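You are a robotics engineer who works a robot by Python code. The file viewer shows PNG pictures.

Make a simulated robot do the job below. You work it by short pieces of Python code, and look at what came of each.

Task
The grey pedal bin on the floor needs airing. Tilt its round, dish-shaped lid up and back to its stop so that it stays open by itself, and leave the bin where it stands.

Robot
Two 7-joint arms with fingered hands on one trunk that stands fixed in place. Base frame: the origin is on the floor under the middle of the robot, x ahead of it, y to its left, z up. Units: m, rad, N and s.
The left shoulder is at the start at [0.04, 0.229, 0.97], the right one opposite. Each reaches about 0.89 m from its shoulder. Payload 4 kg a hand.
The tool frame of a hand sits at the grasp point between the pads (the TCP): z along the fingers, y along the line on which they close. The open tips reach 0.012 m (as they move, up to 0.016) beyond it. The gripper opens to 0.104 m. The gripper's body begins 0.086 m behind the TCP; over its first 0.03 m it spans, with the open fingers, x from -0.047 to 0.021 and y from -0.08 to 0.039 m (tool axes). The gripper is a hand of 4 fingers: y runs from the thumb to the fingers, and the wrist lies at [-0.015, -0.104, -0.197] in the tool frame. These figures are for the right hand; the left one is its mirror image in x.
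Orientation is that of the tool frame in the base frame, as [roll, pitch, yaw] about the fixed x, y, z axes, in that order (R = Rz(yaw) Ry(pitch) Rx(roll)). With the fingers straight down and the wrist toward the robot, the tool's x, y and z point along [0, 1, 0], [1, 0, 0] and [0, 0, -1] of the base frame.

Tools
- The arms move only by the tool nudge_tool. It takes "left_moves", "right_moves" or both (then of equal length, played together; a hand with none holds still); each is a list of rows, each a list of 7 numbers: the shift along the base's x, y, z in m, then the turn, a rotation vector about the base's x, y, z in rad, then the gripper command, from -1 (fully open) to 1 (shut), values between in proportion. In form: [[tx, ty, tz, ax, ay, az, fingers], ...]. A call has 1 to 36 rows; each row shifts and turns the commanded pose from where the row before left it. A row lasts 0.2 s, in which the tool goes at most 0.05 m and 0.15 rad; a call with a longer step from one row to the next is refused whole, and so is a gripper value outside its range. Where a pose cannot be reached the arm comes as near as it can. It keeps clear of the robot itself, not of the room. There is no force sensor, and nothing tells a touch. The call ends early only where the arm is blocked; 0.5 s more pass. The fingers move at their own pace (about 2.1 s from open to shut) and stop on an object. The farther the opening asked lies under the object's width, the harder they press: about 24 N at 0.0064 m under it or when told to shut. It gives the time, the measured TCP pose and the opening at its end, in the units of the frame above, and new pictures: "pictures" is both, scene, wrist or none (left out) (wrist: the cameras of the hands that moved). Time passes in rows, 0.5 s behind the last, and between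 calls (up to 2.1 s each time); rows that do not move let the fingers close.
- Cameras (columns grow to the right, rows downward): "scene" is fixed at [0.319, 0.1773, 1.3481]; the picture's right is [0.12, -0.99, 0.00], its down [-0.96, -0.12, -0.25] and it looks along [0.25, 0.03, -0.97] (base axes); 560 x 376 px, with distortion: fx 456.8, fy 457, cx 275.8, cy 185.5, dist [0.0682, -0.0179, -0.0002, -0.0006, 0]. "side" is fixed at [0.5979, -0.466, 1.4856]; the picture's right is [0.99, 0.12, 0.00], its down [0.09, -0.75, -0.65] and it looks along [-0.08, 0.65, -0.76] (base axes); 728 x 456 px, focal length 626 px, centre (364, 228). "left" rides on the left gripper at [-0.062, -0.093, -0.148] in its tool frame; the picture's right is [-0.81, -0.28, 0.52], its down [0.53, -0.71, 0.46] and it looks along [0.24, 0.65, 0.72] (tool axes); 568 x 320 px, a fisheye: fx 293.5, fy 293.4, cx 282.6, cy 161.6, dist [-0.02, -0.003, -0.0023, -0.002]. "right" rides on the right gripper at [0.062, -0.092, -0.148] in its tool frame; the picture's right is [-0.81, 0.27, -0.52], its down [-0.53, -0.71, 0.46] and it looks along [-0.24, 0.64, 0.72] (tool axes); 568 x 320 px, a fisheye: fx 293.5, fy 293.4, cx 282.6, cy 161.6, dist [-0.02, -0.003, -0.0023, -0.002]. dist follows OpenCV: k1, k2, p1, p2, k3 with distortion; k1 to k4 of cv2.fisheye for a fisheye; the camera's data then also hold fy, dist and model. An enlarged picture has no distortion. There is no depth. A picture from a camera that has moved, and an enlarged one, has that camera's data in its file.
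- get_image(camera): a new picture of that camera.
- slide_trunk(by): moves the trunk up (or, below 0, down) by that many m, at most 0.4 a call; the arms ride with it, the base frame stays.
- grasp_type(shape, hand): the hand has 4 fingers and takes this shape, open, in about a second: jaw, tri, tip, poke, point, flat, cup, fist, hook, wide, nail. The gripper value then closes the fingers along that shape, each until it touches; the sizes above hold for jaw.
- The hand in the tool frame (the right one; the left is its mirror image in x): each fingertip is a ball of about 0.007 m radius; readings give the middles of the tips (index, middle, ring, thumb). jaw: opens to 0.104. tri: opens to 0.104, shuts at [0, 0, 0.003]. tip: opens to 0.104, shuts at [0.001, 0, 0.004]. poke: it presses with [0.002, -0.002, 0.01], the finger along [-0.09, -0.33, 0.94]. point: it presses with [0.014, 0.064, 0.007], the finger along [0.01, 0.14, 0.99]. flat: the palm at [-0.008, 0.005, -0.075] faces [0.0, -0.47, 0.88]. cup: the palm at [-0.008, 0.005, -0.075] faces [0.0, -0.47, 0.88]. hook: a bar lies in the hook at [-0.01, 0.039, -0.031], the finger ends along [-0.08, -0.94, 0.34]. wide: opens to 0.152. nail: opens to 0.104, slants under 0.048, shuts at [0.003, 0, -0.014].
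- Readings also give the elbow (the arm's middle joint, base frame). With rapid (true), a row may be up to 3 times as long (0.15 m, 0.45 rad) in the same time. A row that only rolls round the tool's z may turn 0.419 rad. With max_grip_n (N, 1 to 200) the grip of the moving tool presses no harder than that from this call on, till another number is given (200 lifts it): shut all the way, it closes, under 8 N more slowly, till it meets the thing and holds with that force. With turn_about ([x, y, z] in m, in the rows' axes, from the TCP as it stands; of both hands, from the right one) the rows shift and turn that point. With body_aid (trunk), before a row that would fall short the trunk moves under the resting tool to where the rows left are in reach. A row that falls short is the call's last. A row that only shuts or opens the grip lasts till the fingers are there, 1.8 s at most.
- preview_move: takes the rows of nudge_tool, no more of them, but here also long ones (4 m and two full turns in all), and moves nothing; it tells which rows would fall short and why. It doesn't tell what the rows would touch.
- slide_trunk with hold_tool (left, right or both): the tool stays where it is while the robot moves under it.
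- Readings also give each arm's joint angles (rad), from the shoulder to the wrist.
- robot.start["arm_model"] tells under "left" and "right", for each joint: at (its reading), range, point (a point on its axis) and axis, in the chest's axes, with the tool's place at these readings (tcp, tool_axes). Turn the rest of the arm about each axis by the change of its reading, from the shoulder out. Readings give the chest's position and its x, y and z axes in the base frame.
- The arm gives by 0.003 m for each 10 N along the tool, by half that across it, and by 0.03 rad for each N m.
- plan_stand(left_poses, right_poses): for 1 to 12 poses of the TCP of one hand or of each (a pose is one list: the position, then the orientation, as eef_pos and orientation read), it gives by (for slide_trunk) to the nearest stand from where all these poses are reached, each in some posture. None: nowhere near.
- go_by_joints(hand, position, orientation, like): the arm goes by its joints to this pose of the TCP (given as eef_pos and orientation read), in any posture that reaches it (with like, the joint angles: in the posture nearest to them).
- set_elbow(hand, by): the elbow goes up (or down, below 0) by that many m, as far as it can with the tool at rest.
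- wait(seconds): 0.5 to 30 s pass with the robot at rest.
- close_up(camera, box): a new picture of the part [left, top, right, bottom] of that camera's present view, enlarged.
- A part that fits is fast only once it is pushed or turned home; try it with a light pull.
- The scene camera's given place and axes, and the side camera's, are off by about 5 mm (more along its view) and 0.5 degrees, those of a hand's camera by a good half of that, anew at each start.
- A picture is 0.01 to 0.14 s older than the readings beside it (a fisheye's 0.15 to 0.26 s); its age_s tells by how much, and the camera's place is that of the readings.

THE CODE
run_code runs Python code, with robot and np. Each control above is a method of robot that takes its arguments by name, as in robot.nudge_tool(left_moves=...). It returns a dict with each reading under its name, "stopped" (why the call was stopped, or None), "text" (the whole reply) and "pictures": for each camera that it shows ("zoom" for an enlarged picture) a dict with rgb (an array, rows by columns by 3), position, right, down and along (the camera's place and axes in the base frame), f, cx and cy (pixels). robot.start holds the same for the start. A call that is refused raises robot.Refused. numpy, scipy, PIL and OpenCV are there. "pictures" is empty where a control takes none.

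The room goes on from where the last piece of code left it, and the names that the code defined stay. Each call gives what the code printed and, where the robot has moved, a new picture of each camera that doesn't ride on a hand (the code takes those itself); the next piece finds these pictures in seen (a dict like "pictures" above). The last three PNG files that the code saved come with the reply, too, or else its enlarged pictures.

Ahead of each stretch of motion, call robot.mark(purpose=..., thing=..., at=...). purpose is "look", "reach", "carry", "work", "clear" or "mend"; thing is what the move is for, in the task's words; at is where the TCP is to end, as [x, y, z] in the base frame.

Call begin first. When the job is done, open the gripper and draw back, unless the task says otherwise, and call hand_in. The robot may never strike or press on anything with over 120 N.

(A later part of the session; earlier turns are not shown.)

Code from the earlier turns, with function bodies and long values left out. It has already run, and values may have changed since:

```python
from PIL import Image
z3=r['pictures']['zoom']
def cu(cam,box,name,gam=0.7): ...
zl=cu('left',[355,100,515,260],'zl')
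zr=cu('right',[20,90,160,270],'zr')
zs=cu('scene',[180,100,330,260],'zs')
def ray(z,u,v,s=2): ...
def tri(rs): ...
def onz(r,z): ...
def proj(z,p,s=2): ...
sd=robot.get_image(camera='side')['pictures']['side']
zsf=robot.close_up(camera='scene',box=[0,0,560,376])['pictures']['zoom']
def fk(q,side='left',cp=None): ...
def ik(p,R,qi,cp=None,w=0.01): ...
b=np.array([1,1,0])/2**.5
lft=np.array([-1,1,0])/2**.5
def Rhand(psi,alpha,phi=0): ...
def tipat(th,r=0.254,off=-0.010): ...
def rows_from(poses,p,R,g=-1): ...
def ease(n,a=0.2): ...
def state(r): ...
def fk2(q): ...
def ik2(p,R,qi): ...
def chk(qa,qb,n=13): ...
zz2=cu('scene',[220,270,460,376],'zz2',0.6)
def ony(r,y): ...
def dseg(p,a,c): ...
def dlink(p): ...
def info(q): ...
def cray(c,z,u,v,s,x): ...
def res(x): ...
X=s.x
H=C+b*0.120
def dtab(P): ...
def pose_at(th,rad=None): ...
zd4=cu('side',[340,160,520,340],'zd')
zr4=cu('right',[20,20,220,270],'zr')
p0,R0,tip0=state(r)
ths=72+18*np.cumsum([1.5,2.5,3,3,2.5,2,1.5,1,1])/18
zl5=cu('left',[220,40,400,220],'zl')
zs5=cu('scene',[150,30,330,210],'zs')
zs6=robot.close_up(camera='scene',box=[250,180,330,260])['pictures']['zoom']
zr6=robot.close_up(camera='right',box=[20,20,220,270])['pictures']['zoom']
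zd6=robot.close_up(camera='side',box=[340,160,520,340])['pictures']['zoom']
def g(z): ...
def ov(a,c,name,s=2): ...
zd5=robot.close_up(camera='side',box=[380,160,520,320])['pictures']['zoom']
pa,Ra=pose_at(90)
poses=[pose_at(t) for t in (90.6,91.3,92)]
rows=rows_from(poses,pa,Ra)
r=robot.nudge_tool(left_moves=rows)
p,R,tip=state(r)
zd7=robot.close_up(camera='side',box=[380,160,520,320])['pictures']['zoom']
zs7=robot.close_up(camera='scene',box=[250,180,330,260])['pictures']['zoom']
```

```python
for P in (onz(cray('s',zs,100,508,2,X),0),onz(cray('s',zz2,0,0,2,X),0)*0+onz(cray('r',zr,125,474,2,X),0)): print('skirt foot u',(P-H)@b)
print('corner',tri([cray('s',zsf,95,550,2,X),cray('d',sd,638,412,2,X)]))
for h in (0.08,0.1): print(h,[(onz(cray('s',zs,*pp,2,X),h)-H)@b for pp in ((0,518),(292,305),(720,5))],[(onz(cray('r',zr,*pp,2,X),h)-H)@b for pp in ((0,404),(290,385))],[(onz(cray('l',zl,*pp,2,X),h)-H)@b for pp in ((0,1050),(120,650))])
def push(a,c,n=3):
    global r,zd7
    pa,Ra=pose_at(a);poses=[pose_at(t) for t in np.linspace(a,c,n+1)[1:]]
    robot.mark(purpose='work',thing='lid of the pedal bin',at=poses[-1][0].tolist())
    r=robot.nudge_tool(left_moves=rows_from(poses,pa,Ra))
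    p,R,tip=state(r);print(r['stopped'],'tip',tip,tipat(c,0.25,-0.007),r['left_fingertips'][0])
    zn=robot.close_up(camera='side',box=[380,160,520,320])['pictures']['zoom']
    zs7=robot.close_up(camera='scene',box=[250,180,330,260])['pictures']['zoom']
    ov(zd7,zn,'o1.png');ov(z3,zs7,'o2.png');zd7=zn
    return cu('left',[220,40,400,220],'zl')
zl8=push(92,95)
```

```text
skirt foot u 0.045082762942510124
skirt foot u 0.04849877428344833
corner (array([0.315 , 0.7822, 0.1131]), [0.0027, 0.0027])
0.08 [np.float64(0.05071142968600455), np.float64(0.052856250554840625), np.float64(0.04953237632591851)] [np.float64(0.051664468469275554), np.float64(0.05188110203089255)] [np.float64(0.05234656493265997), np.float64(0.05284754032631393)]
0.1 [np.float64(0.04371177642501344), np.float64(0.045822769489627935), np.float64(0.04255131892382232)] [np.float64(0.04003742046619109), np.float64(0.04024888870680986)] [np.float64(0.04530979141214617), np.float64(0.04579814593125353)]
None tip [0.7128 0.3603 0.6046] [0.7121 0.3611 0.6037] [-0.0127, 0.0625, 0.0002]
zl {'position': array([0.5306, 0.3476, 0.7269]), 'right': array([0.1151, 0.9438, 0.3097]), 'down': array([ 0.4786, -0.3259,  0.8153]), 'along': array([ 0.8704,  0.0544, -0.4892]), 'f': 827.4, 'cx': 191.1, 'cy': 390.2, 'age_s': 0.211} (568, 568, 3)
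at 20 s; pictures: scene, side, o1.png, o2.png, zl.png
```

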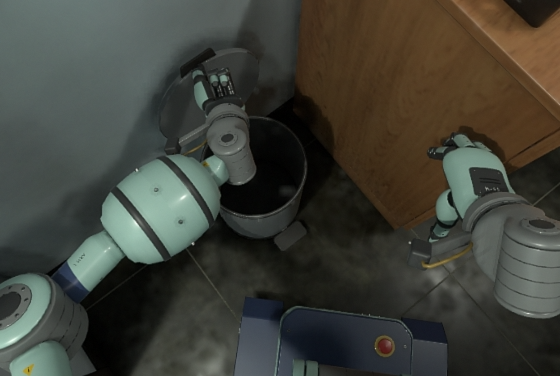

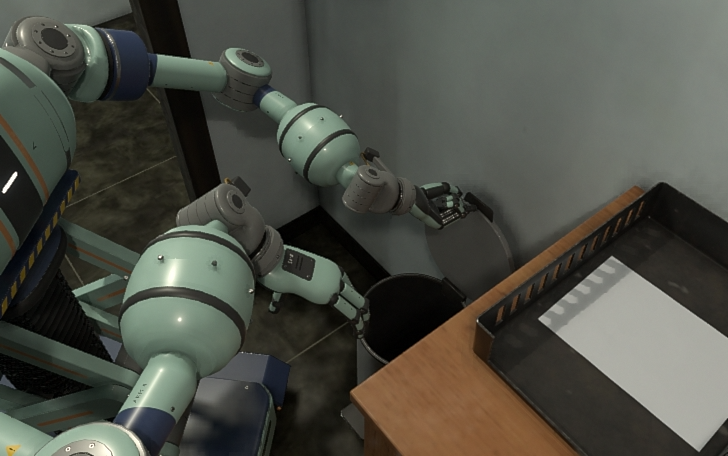

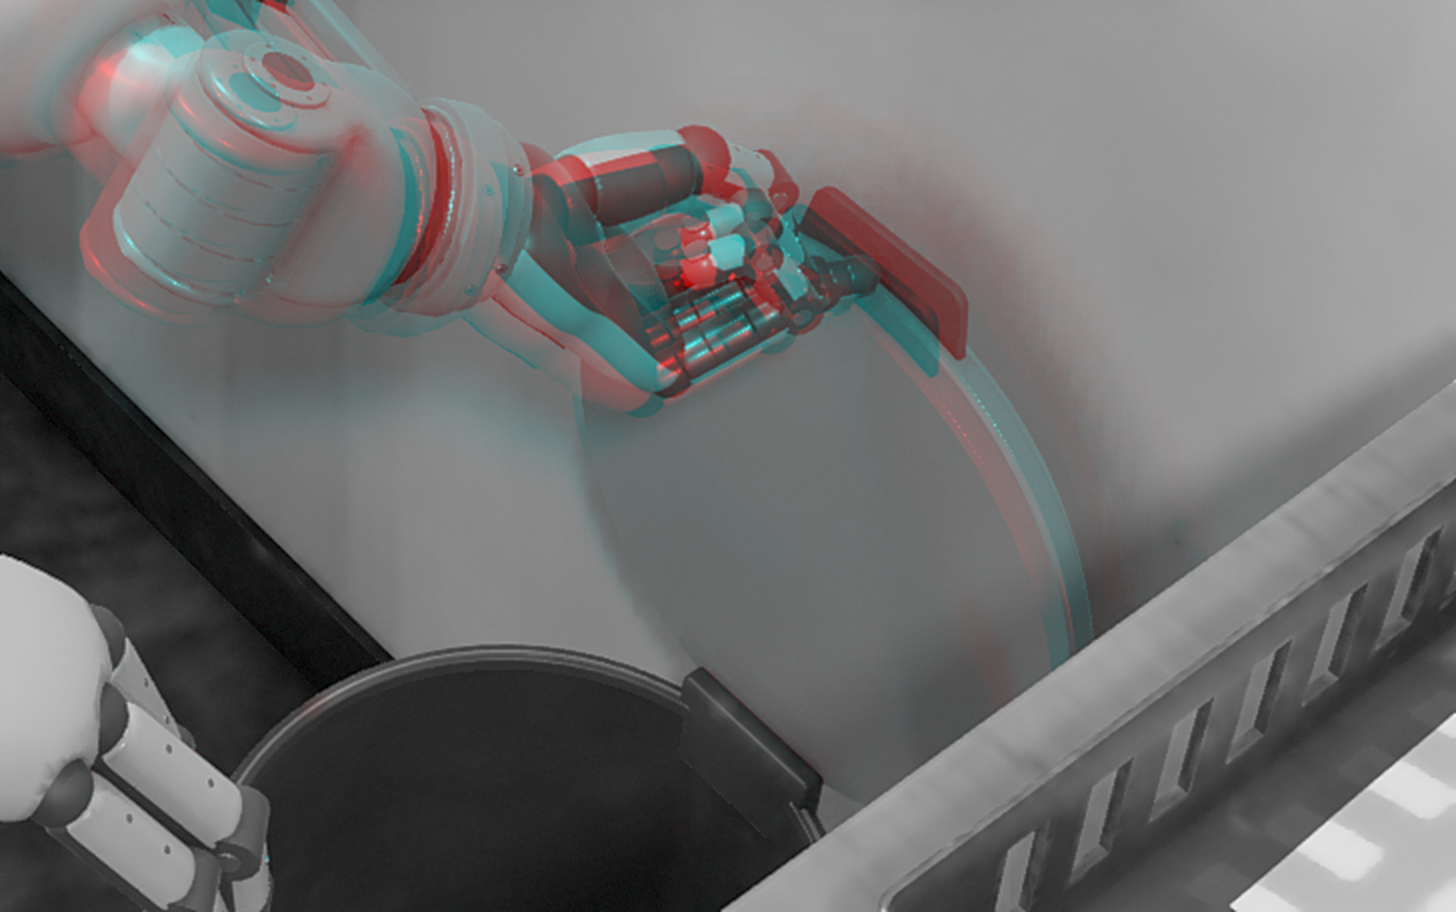

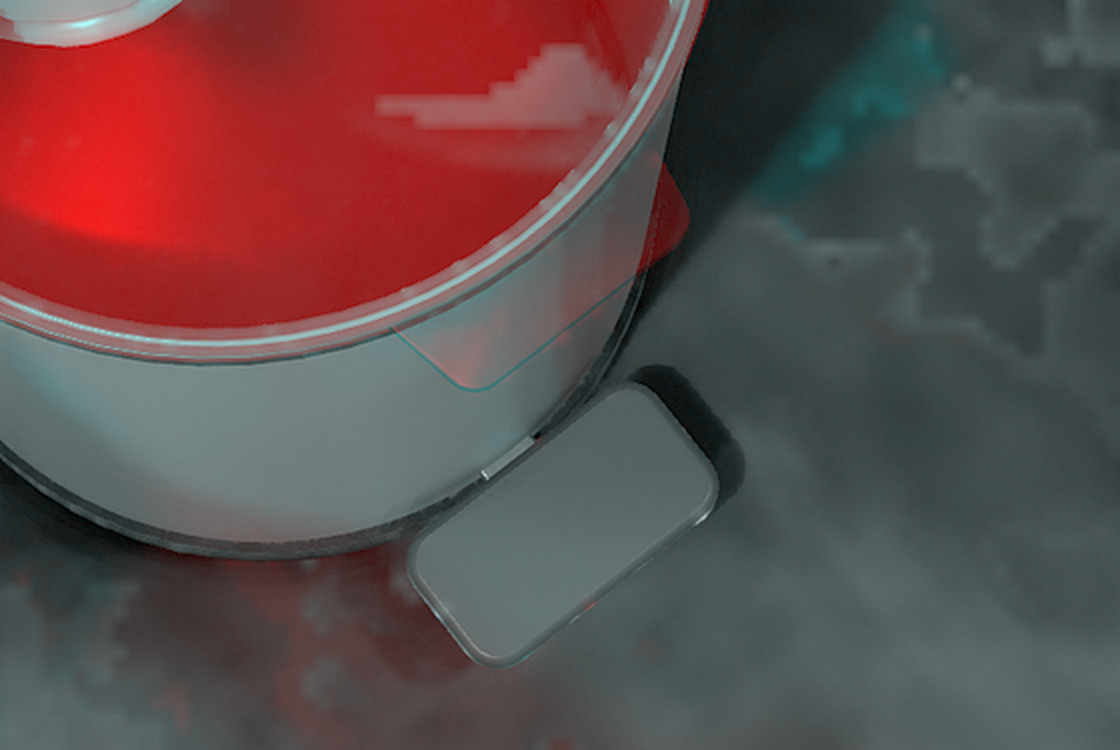

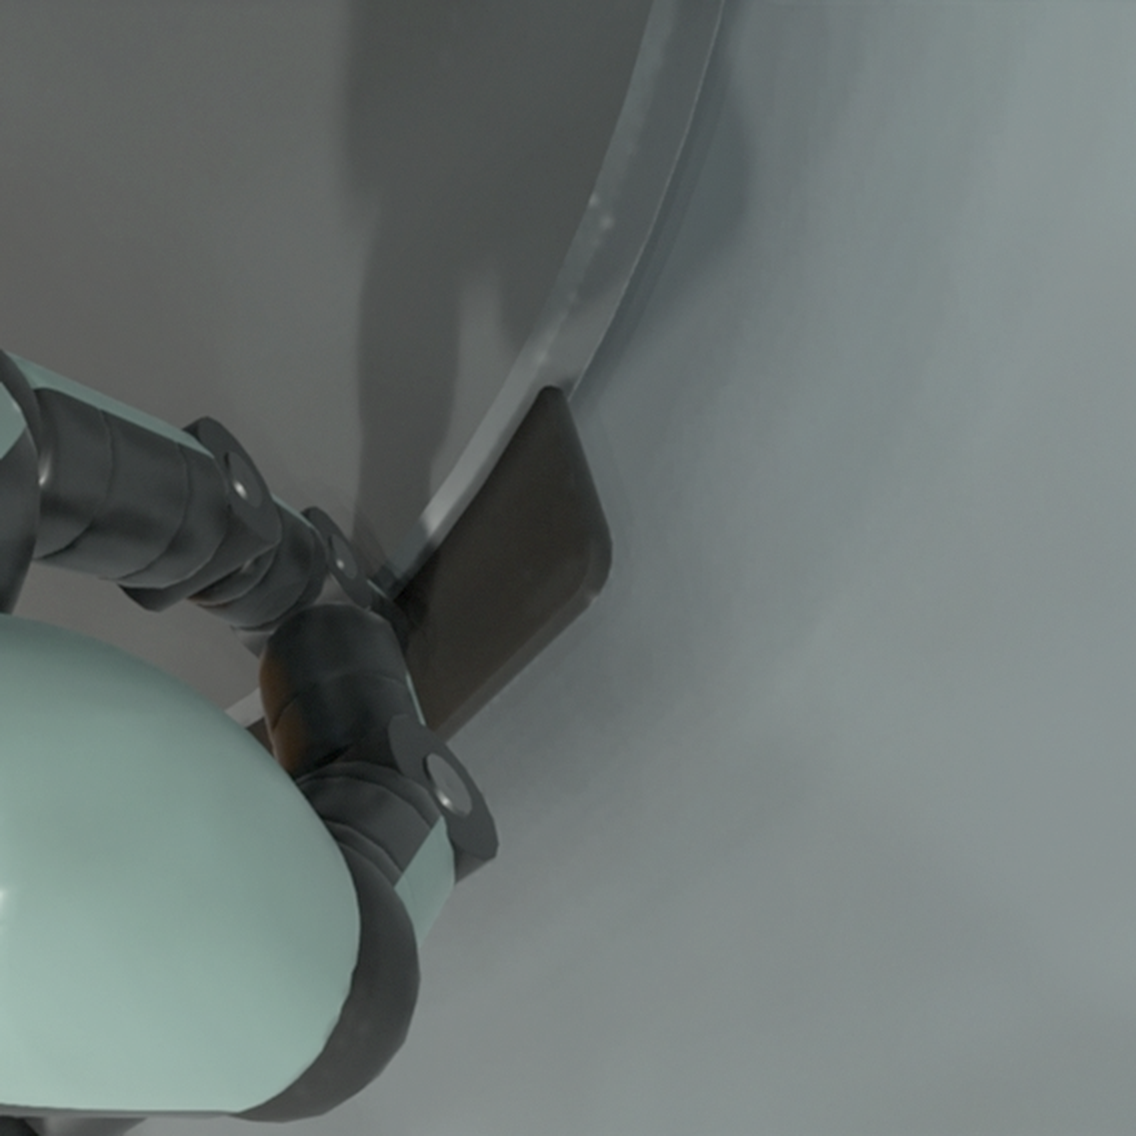

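```python
zl9=push(95,97.5)
```

```text
None tip [0.7155 0.3621 0.6047] [0.7198 0.3688 0.6028] [-0.0127, 0.0625, 0.0002]
zl {'position': array([0.5353, 0.3518, 0.7294]), 'right': array([0.122 , 0.947 , 0.2973]), 'down': array([ 0.4895, -0.318 ,  0.812 ]), 'along': array([ 0.8635,  0.0465, -0.5023]), 'f': 827.4, 'cx': 191.1, 'cy': 390.2, 'age_s': 0.212} (568, 568, 3)
at 21 s; pictures: scene, side, o1.png, o2.png, zl.png
```

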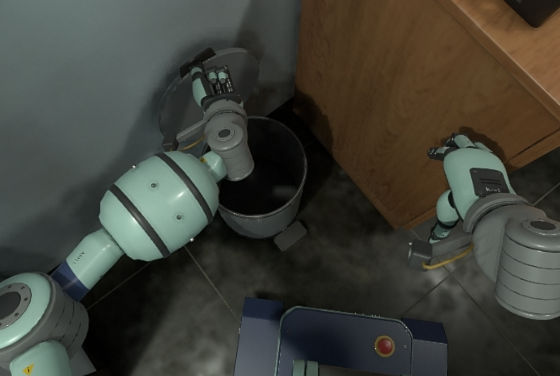

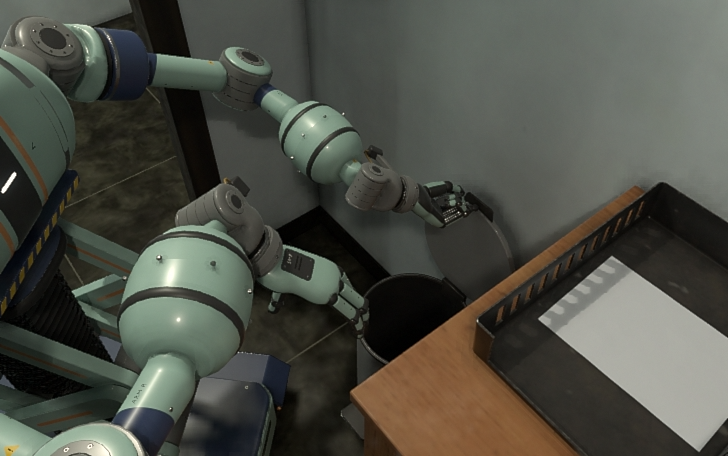

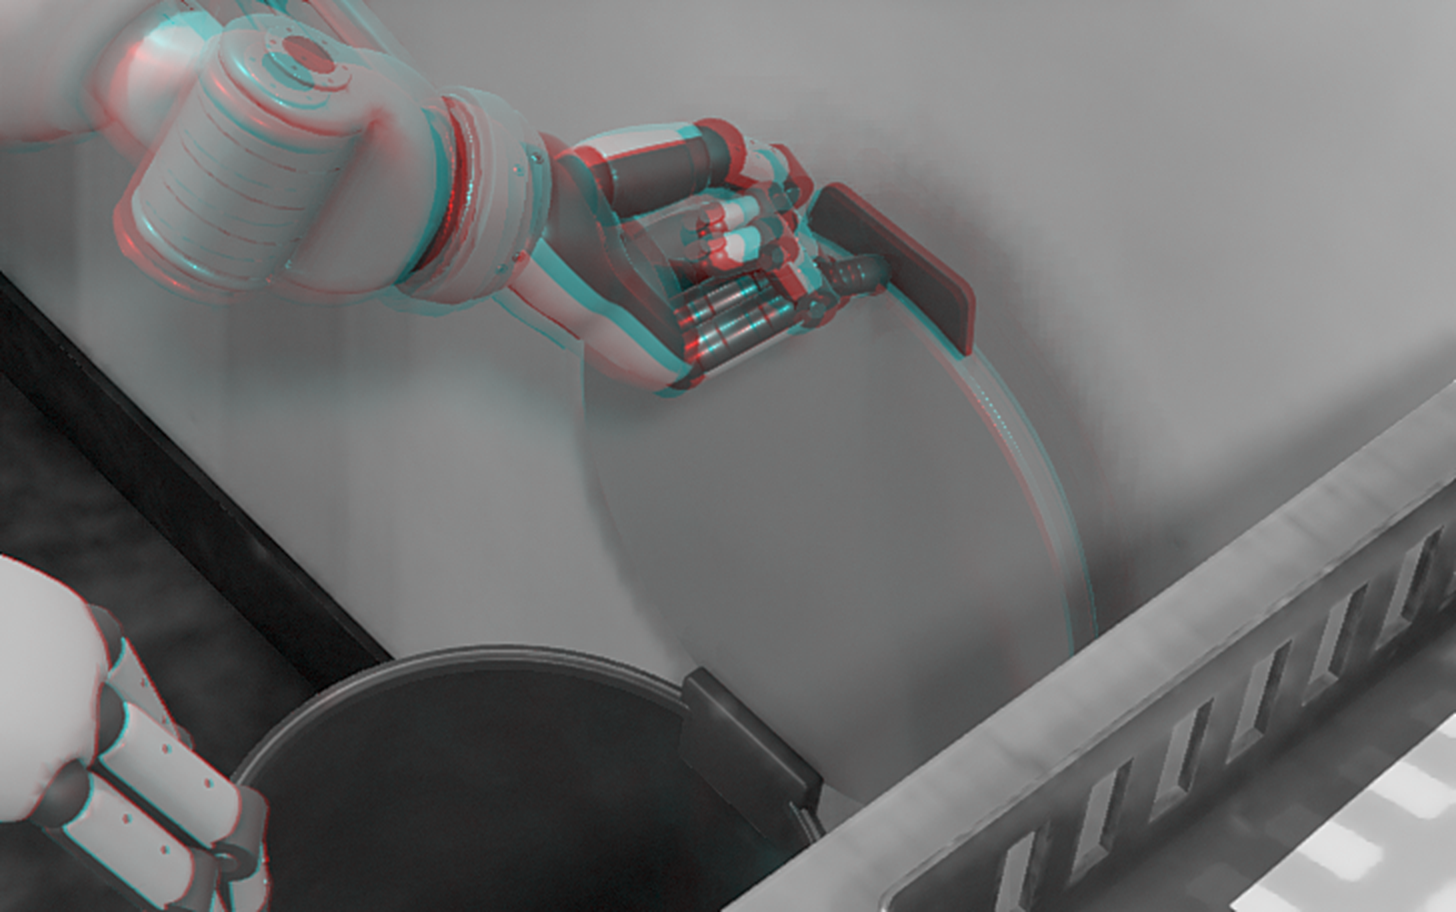

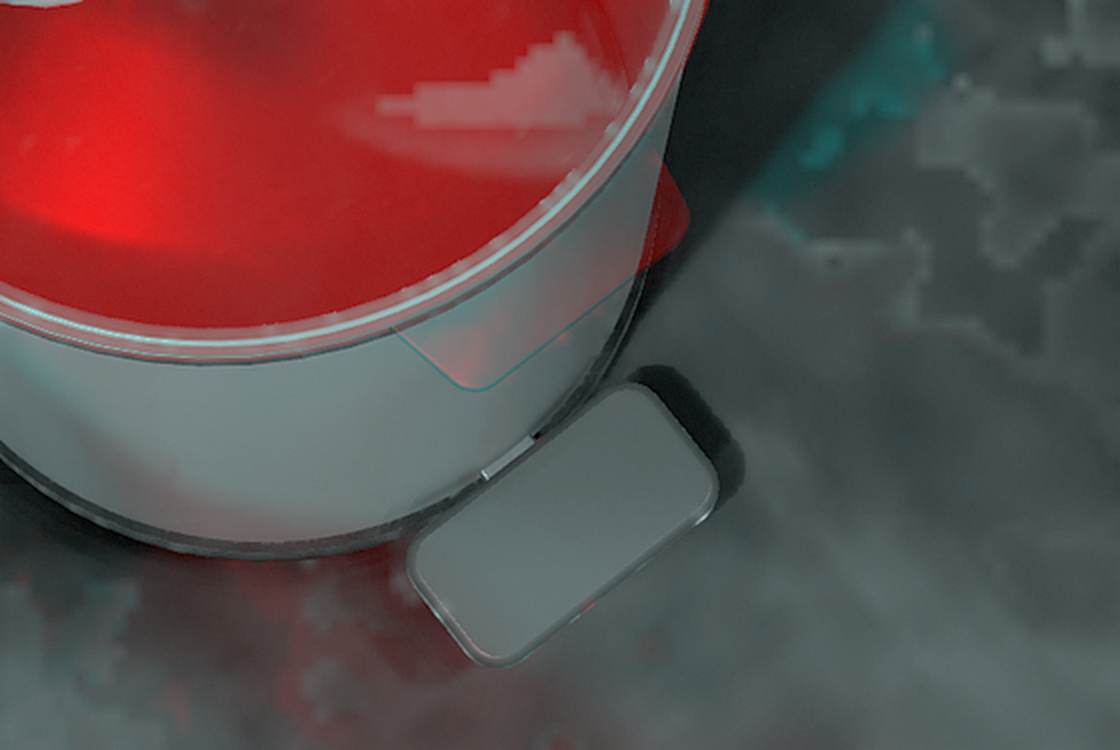

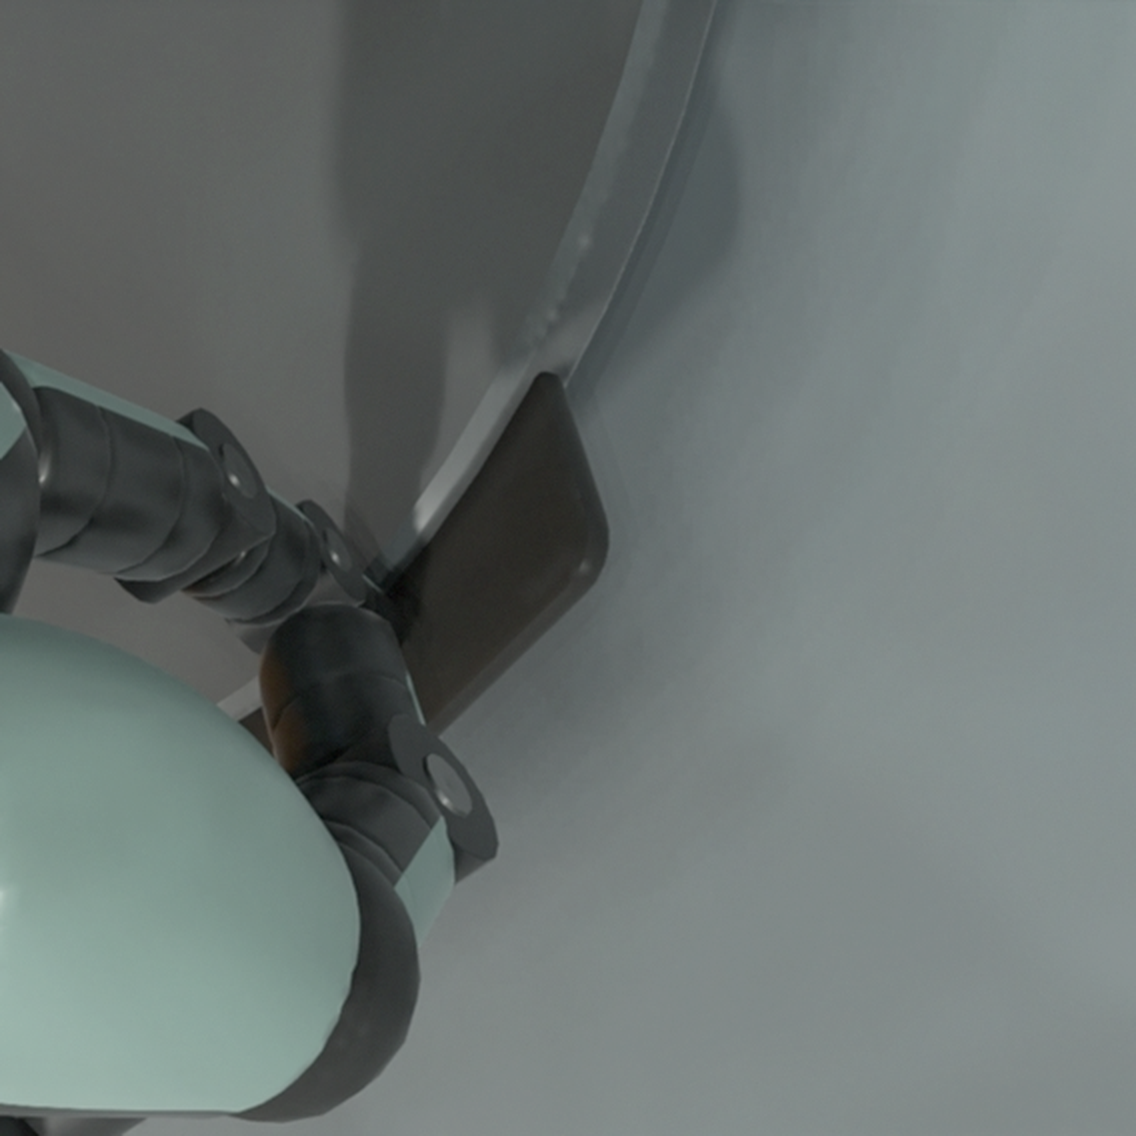

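```python
p0,R0,tip0=state(r)
e1=np.array([-0.05,-0.05,0.0]);e2=np.array([-0.115,-0.075,0.075])
poses=[(p0+2*(1-s)*s*e1+s*s*e2,R0) for s in ease(8,0.25)]
q=np.array(r['left_joint angles'])
for pp,Rr in poses[1::2]:
    q,e=ik2(pp,Rr,q);print(info(q))
rows=rows_from(poses,p0,R0)
pv=robot.preview_move(left_moves=rows);print(pv['text'])
assert 'every row is in reach' in pv['text']
robot.mark(purpose='clear',thing='lid of the pedal bin',at=poses[-1][0].tolist())
r=robot.nudge_tool(left_moves=rows);print(r['stopped'])
za=robot.close_up(camera='side',box=[380,160,520,320])['pictures']['zoom']
if not r['stopped']: r=robot.grasp_type(shape='jaw',hand='left')
print(r['text'])
zb=robot.close_up(camera='side',box=[380,160,520,320])['pictures']['zoom']
zs7=robot.close_up(camera='scene',box=[250,180,330,260])['pictures']['zoom']
ov(zd7,zb,'o1.png');ov(za,zb,'o3.png');ov(z3,zs7,'o2.png')
```

```text
[0.695 0.345 0.607] wall 0.063 cam 0.198 bin 0.207 tab 0.307 rh 0.26 link w 0.242 f 0.195 frame 0.205 q [ 0.87  0.76 -1.21  1.62 -0.   -1.14 -1.59]
[0.662 0.32  0.623] wall 0.104 cam 0.240 bin 0.223 tab 0.299 rh 0.24 link w 0.208 f 0.175 frame 0.196 q [ 0.86  0.79 -1.21  1.79 -0.01 -1.27 -1.58]
[0.625 0.3   0.653] wall 0.144 cam 0.280 bin 0.253 tab 0.311 rh 0.20 link w 0.182 f 0.163 frame 0.189 q [ 0.86  0.81 -1.21  1.97 -0.   -1.43 -1.58]
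[0.6   0.289 0.679] wall 0.170 cam 0.305 bin 0.279 tab 0.330 rh 0.18 link w 0.174 f 0.160 frame 0.185 q [ 0.87  0.83 -1.19  2.09  0.02 -1.54 -1.59]
every row is in reach
left fingertips at the last pose, as now bent (base frame): [[0.604, 0.293, 0.68], [0.547, 0.249, 0.739], [0.548, 0.233, 0.742], [0.572, 0.287, 0.706]]
None
time: 24.1
left_eef_pos: [0.5972, 0.2793, 0.7416]
left_orientation: [-1.393, -0.066, -1.191]
left_width: 0.0952
left_shape: jaw
left_fingertips: [[-0.006, 0.0543, 0.0037], [0.0107, 0.0507, 0.0042], [0.0265, 0.0496, 0.0023], [-0.0005, -0.0557, 0.003]]
left_joint angles: [0.845, 0.836, -1.189, 2.08, -0.037, -1.518, -1.587]
left_elbow: [0.2382, 0.4675, 0.8097]
right_eef_pos: [0.48, -0.014, 0.7721]
right_orientation: [-3.141, 0.0, 1.571]
right_width: 0.1037
right_shape: jaw
right_fingertips: [[0.006, 0.0584, 0.0024], [-0.0115, 0.0594, 0.0039], [-0.0279, 0.0586, 0.0001], [0.0, -0.0593, 0.0015]]
right_joint angles: [1.667, 0.431, -1.655, 2.108, -2.175, 1.567, -1.44]
right_elbow: [0.3642, -0.3457, 0.9994]
trunk travel left (down, up): [-0.175, 0.332]
chest position: [0.0134, -0.0003, 0.9697]
chest axes: [[0.9999, 0.0, -0.0136], [0.0, 1.0, 0.0], [0.0136, 0.0, 0.9999]]
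at 24 s; pictures: scene, side, o1.png, o3.png, o2.png
```

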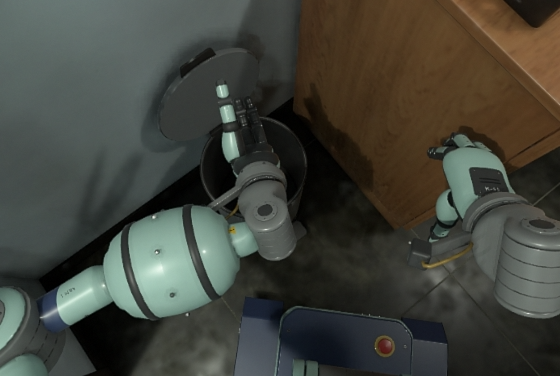

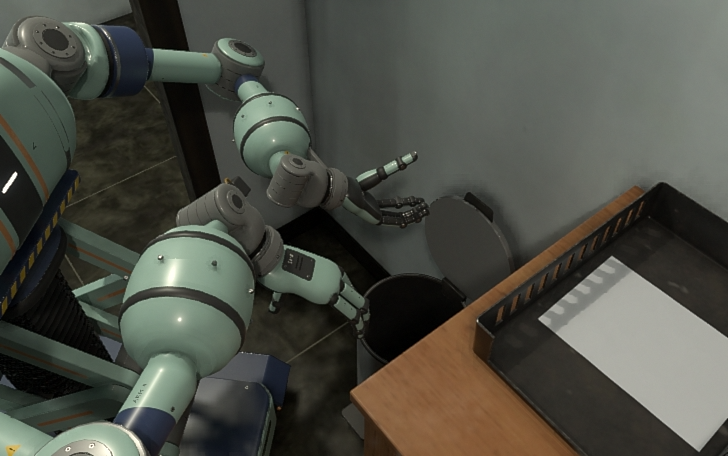

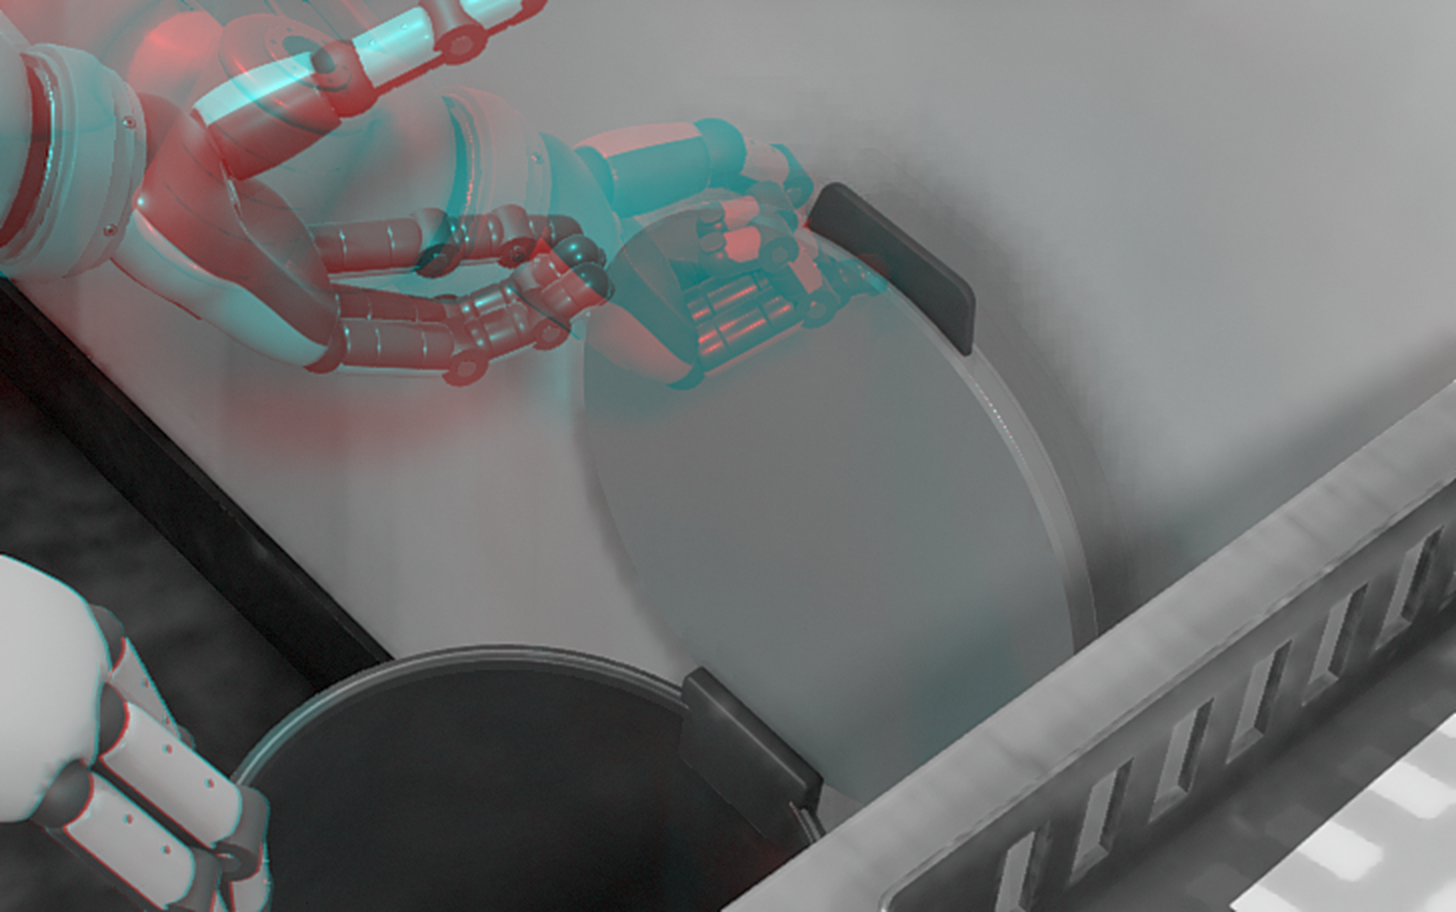

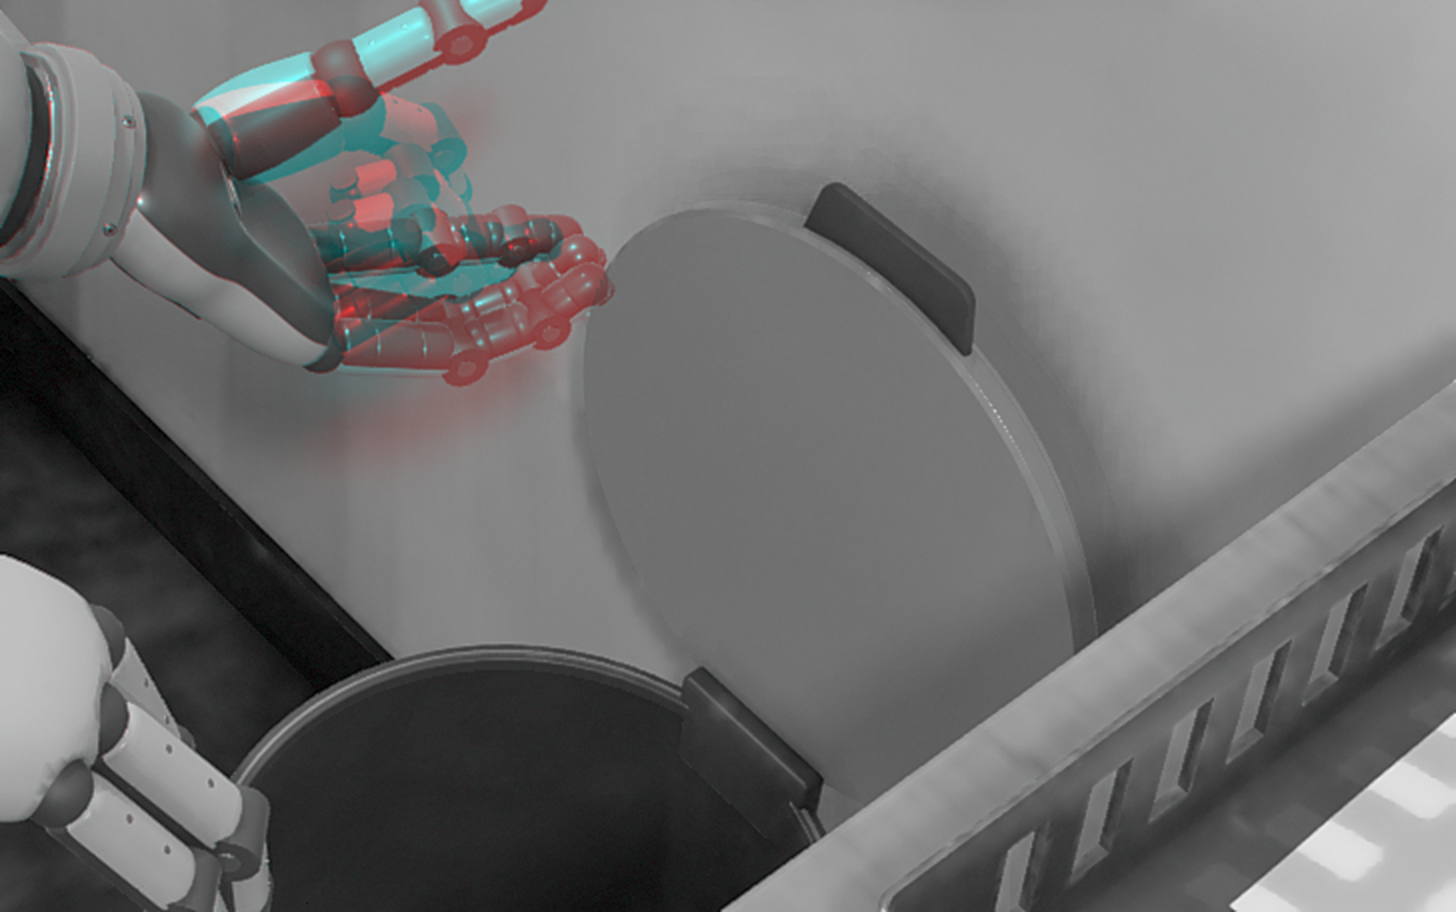

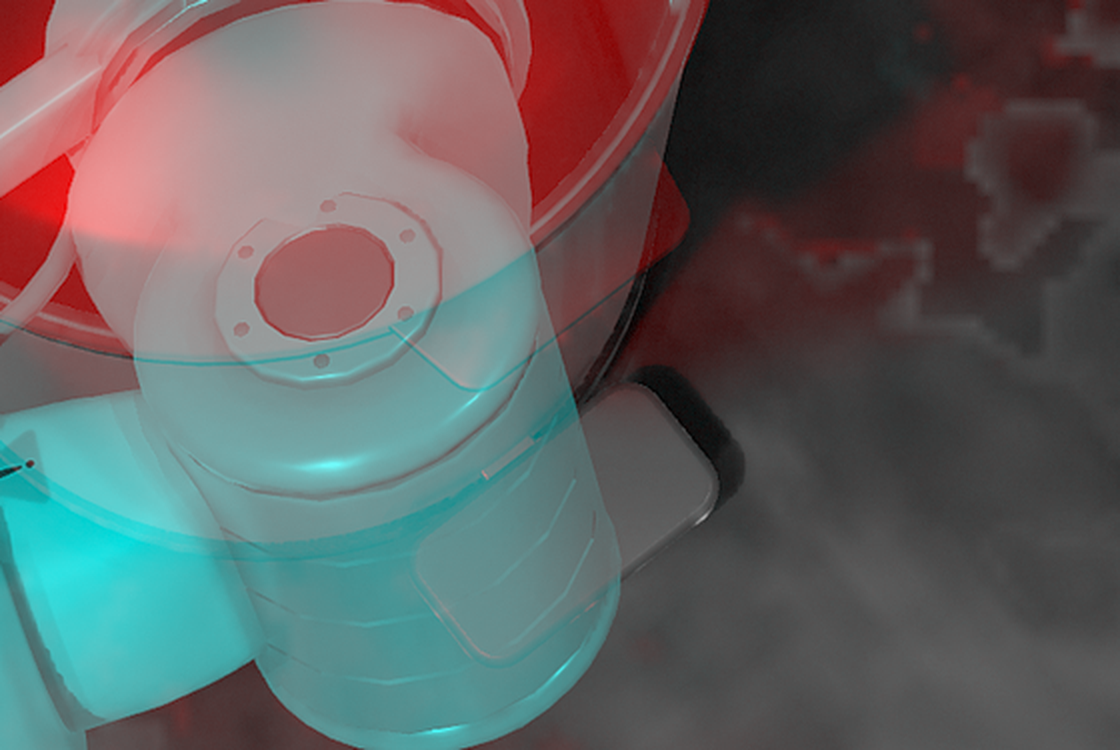

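Request:
hand_in()

```text
Handed in.
```

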